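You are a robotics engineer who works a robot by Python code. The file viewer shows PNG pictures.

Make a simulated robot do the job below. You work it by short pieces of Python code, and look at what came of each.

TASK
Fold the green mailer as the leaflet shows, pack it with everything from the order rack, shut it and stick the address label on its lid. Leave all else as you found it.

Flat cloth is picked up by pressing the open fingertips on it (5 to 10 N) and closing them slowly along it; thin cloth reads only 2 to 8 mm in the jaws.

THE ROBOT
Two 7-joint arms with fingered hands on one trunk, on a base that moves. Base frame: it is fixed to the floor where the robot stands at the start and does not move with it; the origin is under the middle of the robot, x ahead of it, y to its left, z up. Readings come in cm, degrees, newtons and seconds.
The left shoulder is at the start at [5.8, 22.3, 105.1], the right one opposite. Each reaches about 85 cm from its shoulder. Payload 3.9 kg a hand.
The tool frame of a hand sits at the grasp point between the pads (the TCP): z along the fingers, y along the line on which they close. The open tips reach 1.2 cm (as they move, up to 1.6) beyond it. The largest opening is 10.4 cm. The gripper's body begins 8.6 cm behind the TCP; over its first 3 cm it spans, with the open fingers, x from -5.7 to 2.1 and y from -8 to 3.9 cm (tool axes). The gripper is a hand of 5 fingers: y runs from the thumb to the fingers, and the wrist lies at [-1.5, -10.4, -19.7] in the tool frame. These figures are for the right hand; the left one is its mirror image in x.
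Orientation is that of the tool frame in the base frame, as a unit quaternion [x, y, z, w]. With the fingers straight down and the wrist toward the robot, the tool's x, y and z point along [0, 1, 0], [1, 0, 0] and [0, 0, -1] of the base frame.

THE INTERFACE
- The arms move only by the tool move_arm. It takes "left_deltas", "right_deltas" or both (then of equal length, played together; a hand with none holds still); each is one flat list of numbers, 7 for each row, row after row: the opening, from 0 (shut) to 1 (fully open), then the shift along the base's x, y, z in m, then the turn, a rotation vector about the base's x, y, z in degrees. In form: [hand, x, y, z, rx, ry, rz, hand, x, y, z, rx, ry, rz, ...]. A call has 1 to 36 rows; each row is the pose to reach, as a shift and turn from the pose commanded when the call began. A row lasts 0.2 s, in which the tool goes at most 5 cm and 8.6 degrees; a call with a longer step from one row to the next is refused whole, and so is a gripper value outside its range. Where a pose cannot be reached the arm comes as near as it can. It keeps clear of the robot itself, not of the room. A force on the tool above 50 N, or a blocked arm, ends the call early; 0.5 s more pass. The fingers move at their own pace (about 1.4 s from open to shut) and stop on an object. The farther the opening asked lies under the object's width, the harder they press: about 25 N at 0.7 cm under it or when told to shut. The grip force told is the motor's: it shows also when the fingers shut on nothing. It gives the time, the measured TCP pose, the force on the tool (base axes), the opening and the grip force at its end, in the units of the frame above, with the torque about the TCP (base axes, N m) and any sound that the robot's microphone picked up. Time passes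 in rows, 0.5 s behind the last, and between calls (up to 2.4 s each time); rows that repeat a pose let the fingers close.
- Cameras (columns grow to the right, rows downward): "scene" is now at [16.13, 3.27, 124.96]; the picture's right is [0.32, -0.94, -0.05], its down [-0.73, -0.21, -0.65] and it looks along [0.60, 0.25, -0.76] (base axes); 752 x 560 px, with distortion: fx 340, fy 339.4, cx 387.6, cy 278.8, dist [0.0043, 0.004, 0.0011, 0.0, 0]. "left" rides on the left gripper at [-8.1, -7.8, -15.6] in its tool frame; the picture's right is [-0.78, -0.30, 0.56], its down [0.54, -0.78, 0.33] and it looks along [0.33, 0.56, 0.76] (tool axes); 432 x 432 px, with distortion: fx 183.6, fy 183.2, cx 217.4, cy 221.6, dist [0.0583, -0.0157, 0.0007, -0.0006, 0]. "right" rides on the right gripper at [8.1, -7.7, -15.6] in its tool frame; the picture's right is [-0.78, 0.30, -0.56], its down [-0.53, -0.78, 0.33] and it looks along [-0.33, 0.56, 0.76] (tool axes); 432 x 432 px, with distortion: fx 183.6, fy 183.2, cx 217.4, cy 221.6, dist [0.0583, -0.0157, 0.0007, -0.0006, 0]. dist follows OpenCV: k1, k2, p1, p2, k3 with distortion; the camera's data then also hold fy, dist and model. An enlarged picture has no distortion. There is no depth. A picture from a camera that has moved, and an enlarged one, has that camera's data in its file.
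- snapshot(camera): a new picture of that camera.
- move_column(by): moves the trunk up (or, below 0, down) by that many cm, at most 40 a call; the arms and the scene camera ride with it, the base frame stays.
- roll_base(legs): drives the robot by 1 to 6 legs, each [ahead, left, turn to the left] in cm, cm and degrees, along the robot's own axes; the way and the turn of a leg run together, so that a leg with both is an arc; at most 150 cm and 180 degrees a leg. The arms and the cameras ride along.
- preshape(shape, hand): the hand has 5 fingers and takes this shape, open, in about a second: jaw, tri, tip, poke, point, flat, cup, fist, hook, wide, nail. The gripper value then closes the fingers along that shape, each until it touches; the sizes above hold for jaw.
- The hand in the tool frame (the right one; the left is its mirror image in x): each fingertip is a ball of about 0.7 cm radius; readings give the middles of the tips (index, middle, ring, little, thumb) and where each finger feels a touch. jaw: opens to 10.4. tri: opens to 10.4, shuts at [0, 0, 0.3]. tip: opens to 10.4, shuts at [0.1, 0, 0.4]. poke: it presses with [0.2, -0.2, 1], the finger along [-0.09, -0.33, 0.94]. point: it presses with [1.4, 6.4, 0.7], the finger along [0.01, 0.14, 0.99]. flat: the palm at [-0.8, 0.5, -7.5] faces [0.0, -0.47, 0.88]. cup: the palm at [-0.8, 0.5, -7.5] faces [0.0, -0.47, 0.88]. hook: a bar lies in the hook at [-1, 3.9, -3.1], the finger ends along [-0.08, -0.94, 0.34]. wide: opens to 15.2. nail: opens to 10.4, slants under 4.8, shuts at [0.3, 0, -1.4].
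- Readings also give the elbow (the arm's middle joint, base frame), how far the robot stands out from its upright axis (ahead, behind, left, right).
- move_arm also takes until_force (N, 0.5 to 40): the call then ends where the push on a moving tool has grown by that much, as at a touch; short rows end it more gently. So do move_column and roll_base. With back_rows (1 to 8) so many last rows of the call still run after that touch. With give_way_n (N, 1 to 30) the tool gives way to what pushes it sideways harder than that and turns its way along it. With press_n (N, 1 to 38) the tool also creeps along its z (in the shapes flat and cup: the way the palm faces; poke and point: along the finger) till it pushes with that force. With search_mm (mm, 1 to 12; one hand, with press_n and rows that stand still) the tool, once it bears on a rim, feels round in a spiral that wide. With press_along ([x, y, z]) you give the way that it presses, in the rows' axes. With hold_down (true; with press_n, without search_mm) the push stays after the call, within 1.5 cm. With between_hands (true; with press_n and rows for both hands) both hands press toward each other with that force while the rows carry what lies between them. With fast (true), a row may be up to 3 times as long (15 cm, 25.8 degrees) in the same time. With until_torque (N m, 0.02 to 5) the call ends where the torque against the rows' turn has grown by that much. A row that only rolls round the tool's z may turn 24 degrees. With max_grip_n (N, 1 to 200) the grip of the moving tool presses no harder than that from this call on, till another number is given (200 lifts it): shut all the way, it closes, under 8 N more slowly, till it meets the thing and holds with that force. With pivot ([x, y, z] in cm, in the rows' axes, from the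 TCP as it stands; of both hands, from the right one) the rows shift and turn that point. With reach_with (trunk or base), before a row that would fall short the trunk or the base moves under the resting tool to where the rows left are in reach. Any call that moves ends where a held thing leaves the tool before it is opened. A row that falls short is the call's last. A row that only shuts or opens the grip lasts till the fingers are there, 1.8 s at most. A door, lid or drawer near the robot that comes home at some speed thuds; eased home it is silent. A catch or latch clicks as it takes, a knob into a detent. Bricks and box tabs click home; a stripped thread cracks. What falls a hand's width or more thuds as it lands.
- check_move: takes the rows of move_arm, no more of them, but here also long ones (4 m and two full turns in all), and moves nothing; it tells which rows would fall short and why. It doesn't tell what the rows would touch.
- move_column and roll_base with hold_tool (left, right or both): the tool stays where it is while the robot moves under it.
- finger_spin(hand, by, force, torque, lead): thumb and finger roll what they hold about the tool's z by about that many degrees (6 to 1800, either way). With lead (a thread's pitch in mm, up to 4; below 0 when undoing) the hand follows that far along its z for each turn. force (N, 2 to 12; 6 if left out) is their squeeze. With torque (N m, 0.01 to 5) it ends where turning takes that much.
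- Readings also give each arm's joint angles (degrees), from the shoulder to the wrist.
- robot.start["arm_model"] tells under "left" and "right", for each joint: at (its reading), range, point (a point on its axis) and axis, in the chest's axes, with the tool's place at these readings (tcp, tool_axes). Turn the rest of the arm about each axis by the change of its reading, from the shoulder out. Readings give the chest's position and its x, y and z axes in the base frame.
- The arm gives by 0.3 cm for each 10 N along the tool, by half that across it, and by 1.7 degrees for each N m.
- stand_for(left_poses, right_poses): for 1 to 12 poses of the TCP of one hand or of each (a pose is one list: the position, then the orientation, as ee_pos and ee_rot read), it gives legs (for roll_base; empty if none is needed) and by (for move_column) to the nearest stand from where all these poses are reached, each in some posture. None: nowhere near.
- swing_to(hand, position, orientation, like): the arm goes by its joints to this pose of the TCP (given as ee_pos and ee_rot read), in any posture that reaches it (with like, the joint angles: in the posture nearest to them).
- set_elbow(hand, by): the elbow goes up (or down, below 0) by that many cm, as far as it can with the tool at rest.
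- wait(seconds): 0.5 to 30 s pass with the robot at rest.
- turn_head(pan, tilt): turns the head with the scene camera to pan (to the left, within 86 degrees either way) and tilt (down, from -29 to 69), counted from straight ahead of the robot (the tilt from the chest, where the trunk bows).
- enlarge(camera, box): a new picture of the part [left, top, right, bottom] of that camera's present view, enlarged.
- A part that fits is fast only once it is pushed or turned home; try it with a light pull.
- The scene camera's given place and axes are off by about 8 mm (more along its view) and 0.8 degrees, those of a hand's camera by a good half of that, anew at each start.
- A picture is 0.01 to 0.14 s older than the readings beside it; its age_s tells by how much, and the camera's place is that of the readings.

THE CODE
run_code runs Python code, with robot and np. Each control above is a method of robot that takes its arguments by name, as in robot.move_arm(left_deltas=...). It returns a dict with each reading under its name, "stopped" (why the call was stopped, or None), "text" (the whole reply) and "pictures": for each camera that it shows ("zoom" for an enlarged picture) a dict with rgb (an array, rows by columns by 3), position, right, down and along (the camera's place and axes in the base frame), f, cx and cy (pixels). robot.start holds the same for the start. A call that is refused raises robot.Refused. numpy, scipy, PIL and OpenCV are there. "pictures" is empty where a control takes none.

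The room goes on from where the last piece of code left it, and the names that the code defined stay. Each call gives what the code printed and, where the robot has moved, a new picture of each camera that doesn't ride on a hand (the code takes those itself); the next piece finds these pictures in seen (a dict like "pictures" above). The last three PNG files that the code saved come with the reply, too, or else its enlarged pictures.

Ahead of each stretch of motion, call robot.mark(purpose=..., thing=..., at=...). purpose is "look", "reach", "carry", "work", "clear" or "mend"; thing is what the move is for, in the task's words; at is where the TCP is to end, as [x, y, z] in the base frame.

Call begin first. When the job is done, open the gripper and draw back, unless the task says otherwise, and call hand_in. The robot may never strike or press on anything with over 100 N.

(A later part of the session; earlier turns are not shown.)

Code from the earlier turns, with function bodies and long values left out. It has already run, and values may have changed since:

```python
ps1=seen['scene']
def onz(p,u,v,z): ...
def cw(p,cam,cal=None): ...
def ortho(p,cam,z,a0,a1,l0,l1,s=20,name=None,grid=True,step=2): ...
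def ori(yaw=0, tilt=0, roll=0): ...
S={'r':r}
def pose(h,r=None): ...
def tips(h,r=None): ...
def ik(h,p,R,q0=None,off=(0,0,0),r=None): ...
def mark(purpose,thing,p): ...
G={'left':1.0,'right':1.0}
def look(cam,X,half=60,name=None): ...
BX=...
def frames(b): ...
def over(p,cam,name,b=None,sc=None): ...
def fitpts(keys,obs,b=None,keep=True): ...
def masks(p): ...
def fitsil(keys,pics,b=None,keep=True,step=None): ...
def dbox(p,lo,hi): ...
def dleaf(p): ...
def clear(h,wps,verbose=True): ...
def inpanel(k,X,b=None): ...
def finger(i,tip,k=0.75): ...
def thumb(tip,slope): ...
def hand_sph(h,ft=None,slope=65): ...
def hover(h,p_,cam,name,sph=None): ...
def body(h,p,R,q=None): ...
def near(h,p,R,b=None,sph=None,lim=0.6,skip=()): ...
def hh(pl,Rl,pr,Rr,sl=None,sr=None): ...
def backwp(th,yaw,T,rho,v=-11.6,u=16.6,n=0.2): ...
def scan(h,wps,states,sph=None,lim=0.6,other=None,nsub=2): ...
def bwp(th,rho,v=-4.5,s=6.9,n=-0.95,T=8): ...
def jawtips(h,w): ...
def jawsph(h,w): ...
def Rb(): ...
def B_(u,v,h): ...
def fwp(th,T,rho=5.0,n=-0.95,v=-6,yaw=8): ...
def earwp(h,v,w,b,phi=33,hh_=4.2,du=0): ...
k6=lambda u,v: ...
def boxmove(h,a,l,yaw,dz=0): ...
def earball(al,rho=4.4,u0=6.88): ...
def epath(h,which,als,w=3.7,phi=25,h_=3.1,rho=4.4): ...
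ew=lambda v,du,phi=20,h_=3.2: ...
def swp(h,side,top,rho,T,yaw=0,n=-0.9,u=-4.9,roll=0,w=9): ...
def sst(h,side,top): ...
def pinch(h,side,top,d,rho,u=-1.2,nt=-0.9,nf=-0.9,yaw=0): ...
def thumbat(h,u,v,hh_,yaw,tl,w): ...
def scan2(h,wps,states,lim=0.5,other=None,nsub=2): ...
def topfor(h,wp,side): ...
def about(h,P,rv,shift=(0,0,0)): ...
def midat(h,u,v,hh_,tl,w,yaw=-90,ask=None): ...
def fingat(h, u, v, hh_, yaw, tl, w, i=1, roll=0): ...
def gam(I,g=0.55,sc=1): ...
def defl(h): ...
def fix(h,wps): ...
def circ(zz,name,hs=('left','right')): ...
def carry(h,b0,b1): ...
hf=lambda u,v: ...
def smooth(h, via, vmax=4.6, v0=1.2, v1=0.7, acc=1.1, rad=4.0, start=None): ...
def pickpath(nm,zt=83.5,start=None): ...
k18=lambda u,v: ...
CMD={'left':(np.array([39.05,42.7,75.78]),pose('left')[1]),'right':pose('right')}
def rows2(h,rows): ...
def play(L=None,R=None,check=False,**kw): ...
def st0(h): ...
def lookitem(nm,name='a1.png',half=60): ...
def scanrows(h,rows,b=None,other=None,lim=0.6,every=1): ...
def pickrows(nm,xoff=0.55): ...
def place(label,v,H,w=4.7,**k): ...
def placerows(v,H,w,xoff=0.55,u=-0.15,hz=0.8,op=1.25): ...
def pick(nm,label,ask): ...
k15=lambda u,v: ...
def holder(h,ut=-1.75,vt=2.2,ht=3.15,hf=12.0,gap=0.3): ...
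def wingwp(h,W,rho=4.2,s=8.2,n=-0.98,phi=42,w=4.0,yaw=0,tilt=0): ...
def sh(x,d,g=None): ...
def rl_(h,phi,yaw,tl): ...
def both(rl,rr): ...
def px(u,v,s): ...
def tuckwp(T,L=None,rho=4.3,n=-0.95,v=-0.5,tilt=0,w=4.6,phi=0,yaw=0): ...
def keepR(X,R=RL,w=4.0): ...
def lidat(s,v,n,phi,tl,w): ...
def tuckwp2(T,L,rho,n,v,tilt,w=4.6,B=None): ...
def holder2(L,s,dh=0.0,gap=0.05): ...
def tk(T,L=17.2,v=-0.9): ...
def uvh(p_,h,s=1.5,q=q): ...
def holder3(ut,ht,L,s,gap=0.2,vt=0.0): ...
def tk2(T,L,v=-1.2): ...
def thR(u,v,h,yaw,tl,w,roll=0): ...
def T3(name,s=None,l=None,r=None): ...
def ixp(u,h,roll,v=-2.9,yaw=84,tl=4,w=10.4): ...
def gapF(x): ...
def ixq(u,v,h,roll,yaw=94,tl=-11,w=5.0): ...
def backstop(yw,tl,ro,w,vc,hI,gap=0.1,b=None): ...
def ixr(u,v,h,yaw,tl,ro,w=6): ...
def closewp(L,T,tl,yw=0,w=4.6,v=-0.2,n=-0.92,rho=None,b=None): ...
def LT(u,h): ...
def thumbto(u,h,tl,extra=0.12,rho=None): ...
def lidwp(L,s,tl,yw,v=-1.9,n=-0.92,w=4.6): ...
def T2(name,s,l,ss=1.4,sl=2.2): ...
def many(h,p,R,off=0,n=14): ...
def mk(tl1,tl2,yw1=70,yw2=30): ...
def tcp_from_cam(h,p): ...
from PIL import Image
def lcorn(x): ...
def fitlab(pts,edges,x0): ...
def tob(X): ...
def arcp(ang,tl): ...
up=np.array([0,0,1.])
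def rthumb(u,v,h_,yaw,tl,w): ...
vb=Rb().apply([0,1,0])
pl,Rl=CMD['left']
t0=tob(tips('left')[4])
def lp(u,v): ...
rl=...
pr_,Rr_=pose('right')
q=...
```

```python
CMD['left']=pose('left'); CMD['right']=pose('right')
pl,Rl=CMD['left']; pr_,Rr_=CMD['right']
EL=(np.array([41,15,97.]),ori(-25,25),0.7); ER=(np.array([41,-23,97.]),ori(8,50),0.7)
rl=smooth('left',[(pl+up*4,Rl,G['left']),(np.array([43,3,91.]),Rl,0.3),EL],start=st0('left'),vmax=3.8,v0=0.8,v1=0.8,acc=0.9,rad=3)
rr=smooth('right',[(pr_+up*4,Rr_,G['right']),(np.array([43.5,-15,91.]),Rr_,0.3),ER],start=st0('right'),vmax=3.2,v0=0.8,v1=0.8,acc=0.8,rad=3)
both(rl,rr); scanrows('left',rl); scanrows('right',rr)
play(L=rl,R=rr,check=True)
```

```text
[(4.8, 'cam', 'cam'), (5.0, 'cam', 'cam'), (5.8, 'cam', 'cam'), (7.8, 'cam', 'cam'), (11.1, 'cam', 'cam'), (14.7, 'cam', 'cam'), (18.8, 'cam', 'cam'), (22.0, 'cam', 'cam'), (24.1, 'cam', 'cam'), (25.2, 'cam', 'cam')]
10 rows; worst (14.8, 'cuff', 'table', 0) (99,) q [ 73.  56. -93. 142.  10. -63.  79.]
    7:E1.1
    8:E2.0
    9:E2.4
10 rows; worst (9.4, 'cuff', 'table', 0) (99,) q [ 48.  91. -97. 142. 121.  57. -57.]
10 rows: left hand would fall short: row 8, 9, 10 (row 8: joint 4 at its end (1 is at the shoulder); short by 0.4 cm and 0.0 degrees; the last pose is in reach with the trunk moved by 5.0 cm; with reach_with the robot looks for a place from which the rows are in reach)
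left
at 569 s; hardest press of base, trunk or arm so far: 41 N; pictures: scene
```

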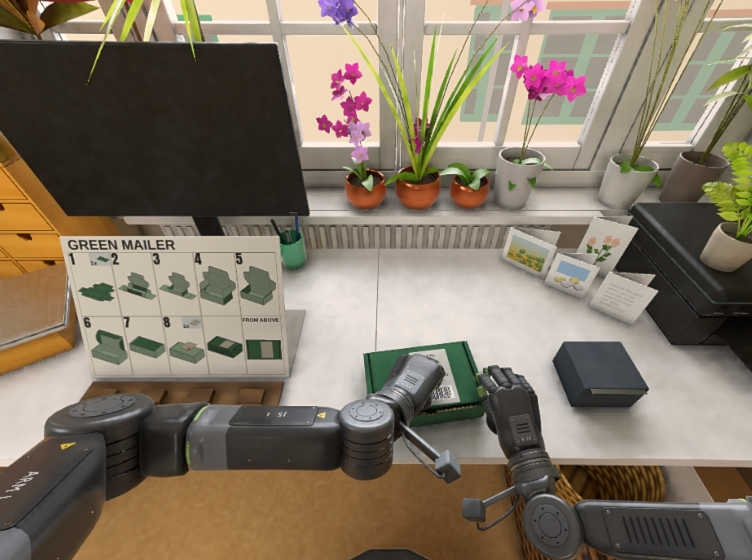

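```python
EL=(np.array([46.5,17,95.]),ori(-28,23),0.7); ER=(np.array([44,-24,95.]),ori(8,48),0.7)
rl=smooth('left',[(pl+up*4,Rl,G['left']),(np.array([44.5,3,90.]),Rl,0.3),EL],start=st0('left'),vmax=3.8,v0=0.8,v1=0.8,acc=0.9,rad=3)
rr=smooth('right',[(pr_+up*4,Rr_,G['right']),(np.array([44.3,-15,90.5]),Rr_,0.3),ER],start=st0('right'),vmax=3.2,v0=0.8,v1=0.8,acc=0.8,rad=3)
scanrows('left',rl); scanrows('right',rr)
ok=True
for h,rows in(('left',rl),('right',rr)):
    q=np.array(S['r'][h+'_joint angles'])
    for p_,R__,g in rows:
        q,e,_=ik(h,p_,R__,q); ok&=e<0.2
    ok&=q[3]<139
print(ok)
if ok:
    mark('clear','green mailer',EL[0])
    r=play(L=rl,R=rr)
    zs=look('scene',B_(0,0,5),80,'zs.png')
    zl=look('left',B_(0,0,5),110,'zl.png')
    zr=look('right',B_(0,0,5),110,'zr.png')
```

```text
11 rows; worst (12.7, 'littletip', 'leaflet', 10) (99,) q [ 65.  60. -83. 135.  17. -52.  67.]
10 rows; worst (9.3, 'cuff', 'table', 0) (99,) q [ 51.  88. -96. 136. 125.  53. -57.]
True
t=572.2 stopped=None
 left: p [46.61 17.05 94.47] ytr [-28.25  22.59   0.34] F [-0.69 -0.21 -0.3 ] w 10.43 g 0.0 q [63.5, 59.5, -81.7, 134.4, 16.8, -52.2, 65.4] el [ 22.07  55.04 110.24]
 right: p [ 43.87 -24.33  94.28] ytr [ 8.41 47.27 -0.7 ] F [-0.44 -0.08  0.8 ] w 10.5 g 0.0 q [48.2, 88.3, -94.3, 135.0, 123.6, 52.8, -56.0] el [  7.79 -49.35 116.44]
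   left joints allow a turn about the tool's z of : [40.0, -100.0]
   right joints allow a turn about the tool's z of : [60.0, -50.0]
   hardest press of base, trunk or arm so far : 41 N
  off left [ 0.11  0.05 -0.53]
  off right [-0.13 -0.33 -0.72]
at 572 s; hardest press of base, trunk or arm so far: 41 N; pictures: scene, zs.png, zl.png, zr.png
```

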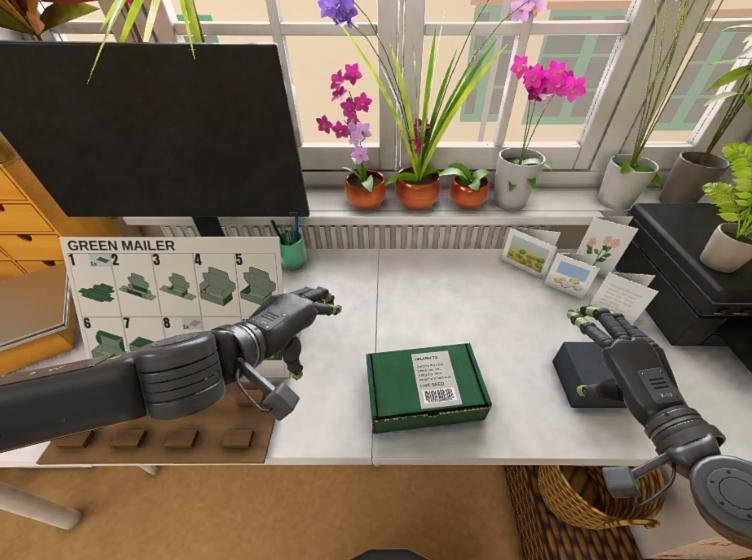

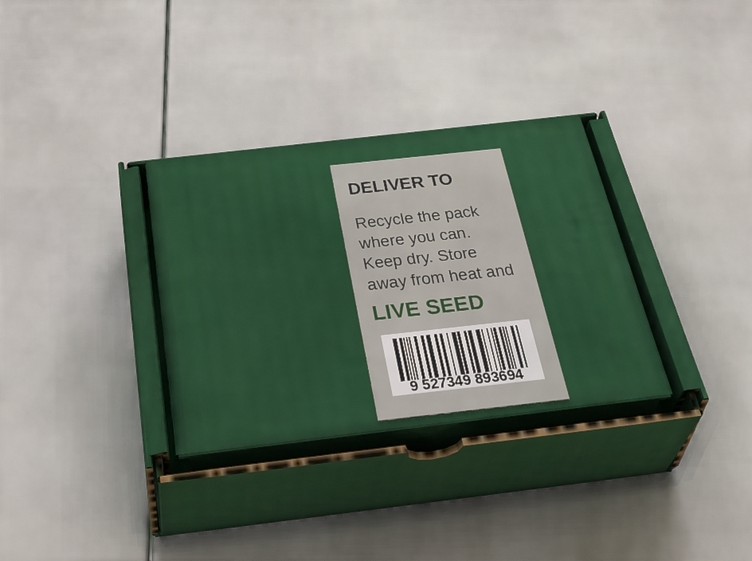

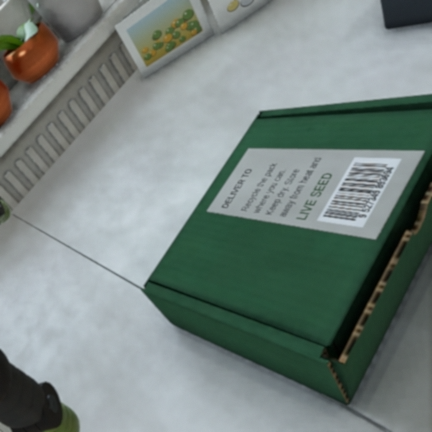

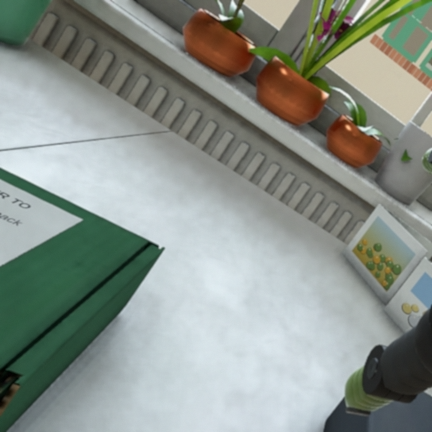

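```python
za=look('scene',B_(-6,9,5),28,'za.png')
zb2=look('scene',B_(-6,-9,5),28,'zb2.png')
zl2=look('left',B_(-6.5,9,4),40,'zl2.png')
```

```text
at 572 s; hardest press of base, trunk or arm so far: 41 N; pictures: za.png, zb2.png, zl2.png
```

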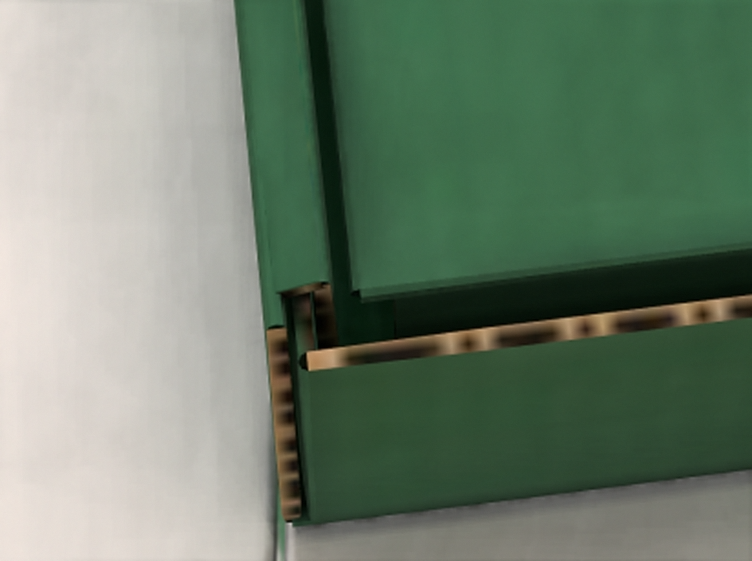

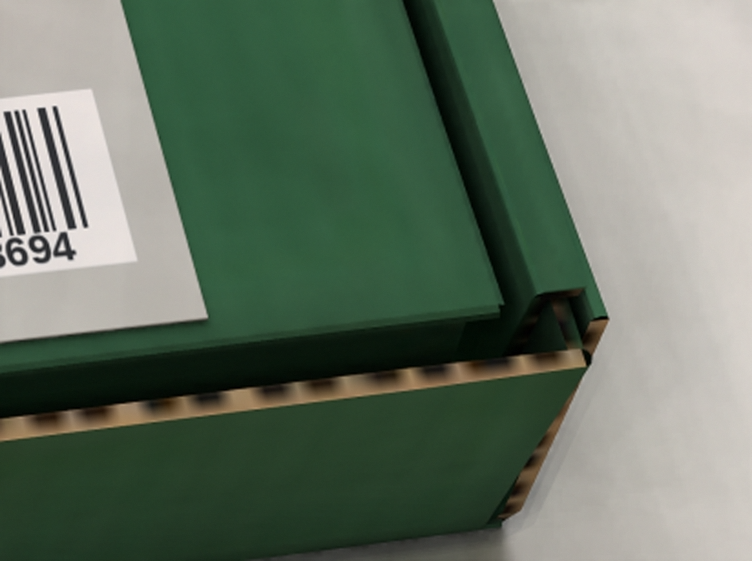

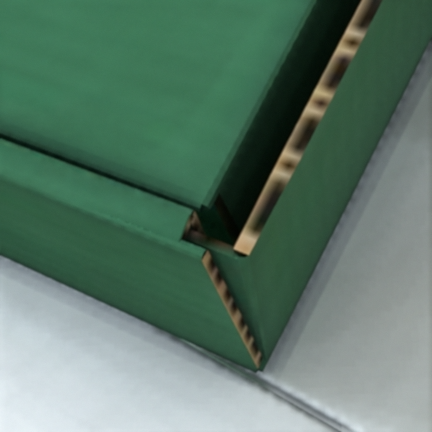

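```python
obs=[(za,'scene','OL',(-6.85,11),(268,327)),(zb2,'scene','OR',(-6.85,-11),(608,320)),(za,'scene','F',(-13.15,10.55),(306,361)),(zb2,'scene','F',(-13.15,-10.55),(585,358)),(za,'scene','lid',(26.25,9.78),(353,293)),(zb2,'scene','lid',(26.25,-9.78),(503,308)),(zl2,'left','F',(-13.15,10.55),(241,253)),(zl2,'left','lid',(26.25,9.78),(200,207)),(zl2,'left','OL',(-6.85,11),(205,254)),(zs,'scene','B',(13.2,10.55),(128,163)),(zs,'scene','B',(13.2,-10.55),(595,114))]
try: fitpts(['a','l','yaw','F','lid','B'],obs)
except Exception as e: print(e)
Minv=np.linalg.inv(frames(BX)['base']); qs=cw(zs,'scene')
for n,a_,h_ in(('lFL',(330,165),6.68),('lFR',(499,149),6.68),('lNL',(378,421),6.43),('lNR',(569,399),6.43),('lid FL',(175,456),6.4),('lid FR',(672,396),6.4),('lid RL',(146,162),6.7),('lid RR',(580,117),6.7)):
    print(n,tob(onz(qs,*a_,73.7+h_)).round(2))
pn=robot.snapshot(camera='scene')['pictures']['scene']
old=None
for k in ('ps1','ps2','ps3'):
    print(k,globals()[k]['rgb'].shape,np.round(globals()[k]['position'],1),np.round(globals()[k]['along'],2))
A=ortho(ps1,'scene',73.5,33,95,-75,75,s=6,grid=False); B=ortho(pn,'scene',73.5,33,95,-75,75,s=6,grid=False)
Image.fromarray(np.vstack([A,B])).save('cmp.png')
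```

```text
{'a': 50.7, 'l': -1.55, 'yaw': 6.84, 'F': 60.07, 'lid': 66.95, 'B': 114.83} res [   4.    0. -148.   10.    8.    6.   -6.    0.   12.    5.   -2.   -1.  -15.  -10.   -7.  -10.  -88.   41.    2.    4.   -0.    2.]
lFL [2.44 1.93 6.68]
lFR [ 2.3  -5.57  6.68]
lNL [-9.03  2.11  6.43]
lNR [-9.12 -5.43  6.43]
lid FL [-9.38 10.    6.4 ]
lid FR [-9.5  -9.45  6.4 ]
lid RL [3.61 9.87 6.7 ]
lid RR [ 3.47 -9.58  6.7 ]
ps1 (560, 752, 3) [ 13.8   8.1 127.1] [ 0.44  0.68 -0.58]
ps2 (560, 752, 3) [ 18.4  45.5 127.1] [ 0.23  0.78 -0.58]
ps3 (560, 752, 3) [ 23.2  38.6 124.7] [ 0.6   0.18 -0.78]
at 572 s; hardest press of base, trunk or arm so far: 41 N; pictures: cmp.png
```

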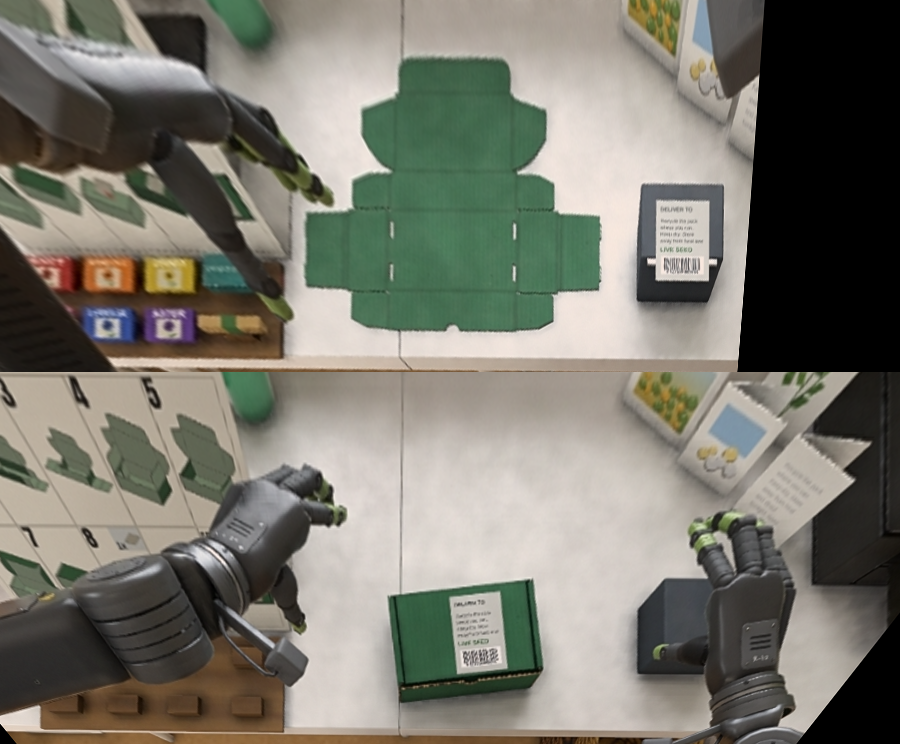

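```python
BX.update({'a':48.14,'l':-1.24,'yaw':8.03,'F':84.4,'lid':92.3,'B':89.5})
obs=[(za,'scene','OL',(-6.85,11),(290,519)),(zb2,'scene','OR',(-6.85,-11),(510,518)),(za,'scene','F',(-13.15,10.55),(306,361)),(zb2,'scene','F',(-13.15,-10.55),(585,358)),(za,'scene','lid',(26.25,9.78),(353,293)),(zb2,'scene','lid',(26.25,-9.78),(503,308)),(zl2,'left','F',(-13.15,10.55),(241,253)),(zl2,'left','lid',(26.25,9.78),(200,207)),(zl2,'left','OL',(-6.85,11),(260,367)),(zs,'scene','B',(13.2,10.55),(128,163)),(zs,'scene','B',(13.2,-10.55),(595,114))]
fitpts(['a','l','yaw','F','lid','B'],obs)
Minv=np.linalg.inv(frames(BX)['base'])
for n,a_,h_ in(('lFL',(330,165),6.68),('lFR',(499,149),6.68),('lNL',(378,421),6.43),('lNR',(569,399),6.43),('lid FL',(175,456),6.4),('lid FR',(672,396),6.4),('lid RL',(146,162),6.7),('lid RR',(580,117),6.7)):
    print(n,tob(onz(qs,*a_,73.7+h_)).round(2))
over(zs,'scene','fin.png')
```

```text
{'a': 47.86, 'l': -1.72, 'yaw': 6.81, 'F': 83.54, 'lid': 90.85, 'B': 91.16} res [-11.   7.   3.  -0.  -4.   7.   3.  -0.   0.   6.  -0.  -0.  -5. -12.  -2. -10. -10.  -5.  -1.   1.  -0.  -1.]
lFL [5.28 1.77 6.68]
lFR [ 5.14 -5.74  6.68]
lNL [-6.19  1.93  6.43]
lNR [-6.27 -5.61  6.43]
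lid FL [-6.55  9.83  6.4 ]
lid FR [-6.65 -9.63  6.4 ]
lid RL [6.44 9.7  6.7 ]
lid RR [ 6.32 -9.75  6.7 ]
at 572 s; hardest press of base, trunk or arm so far: 41 N; pictures: fin.png
```

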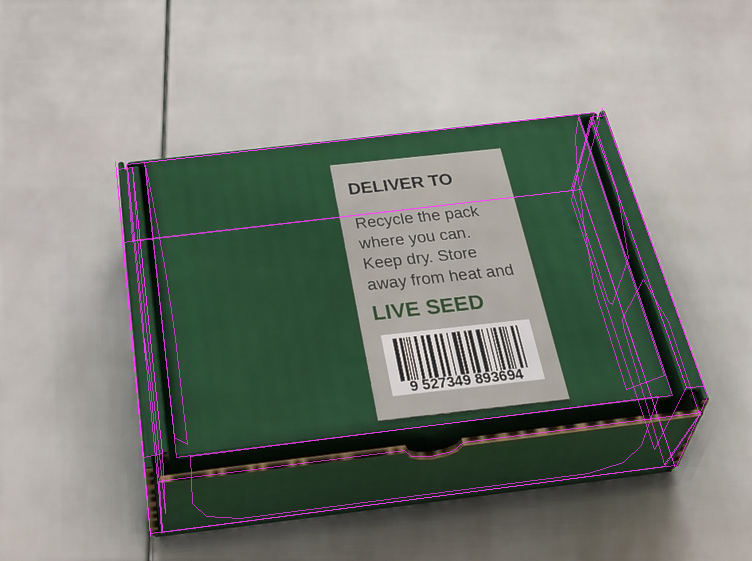

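Request:
hand_in()

```text
Handed in.
```

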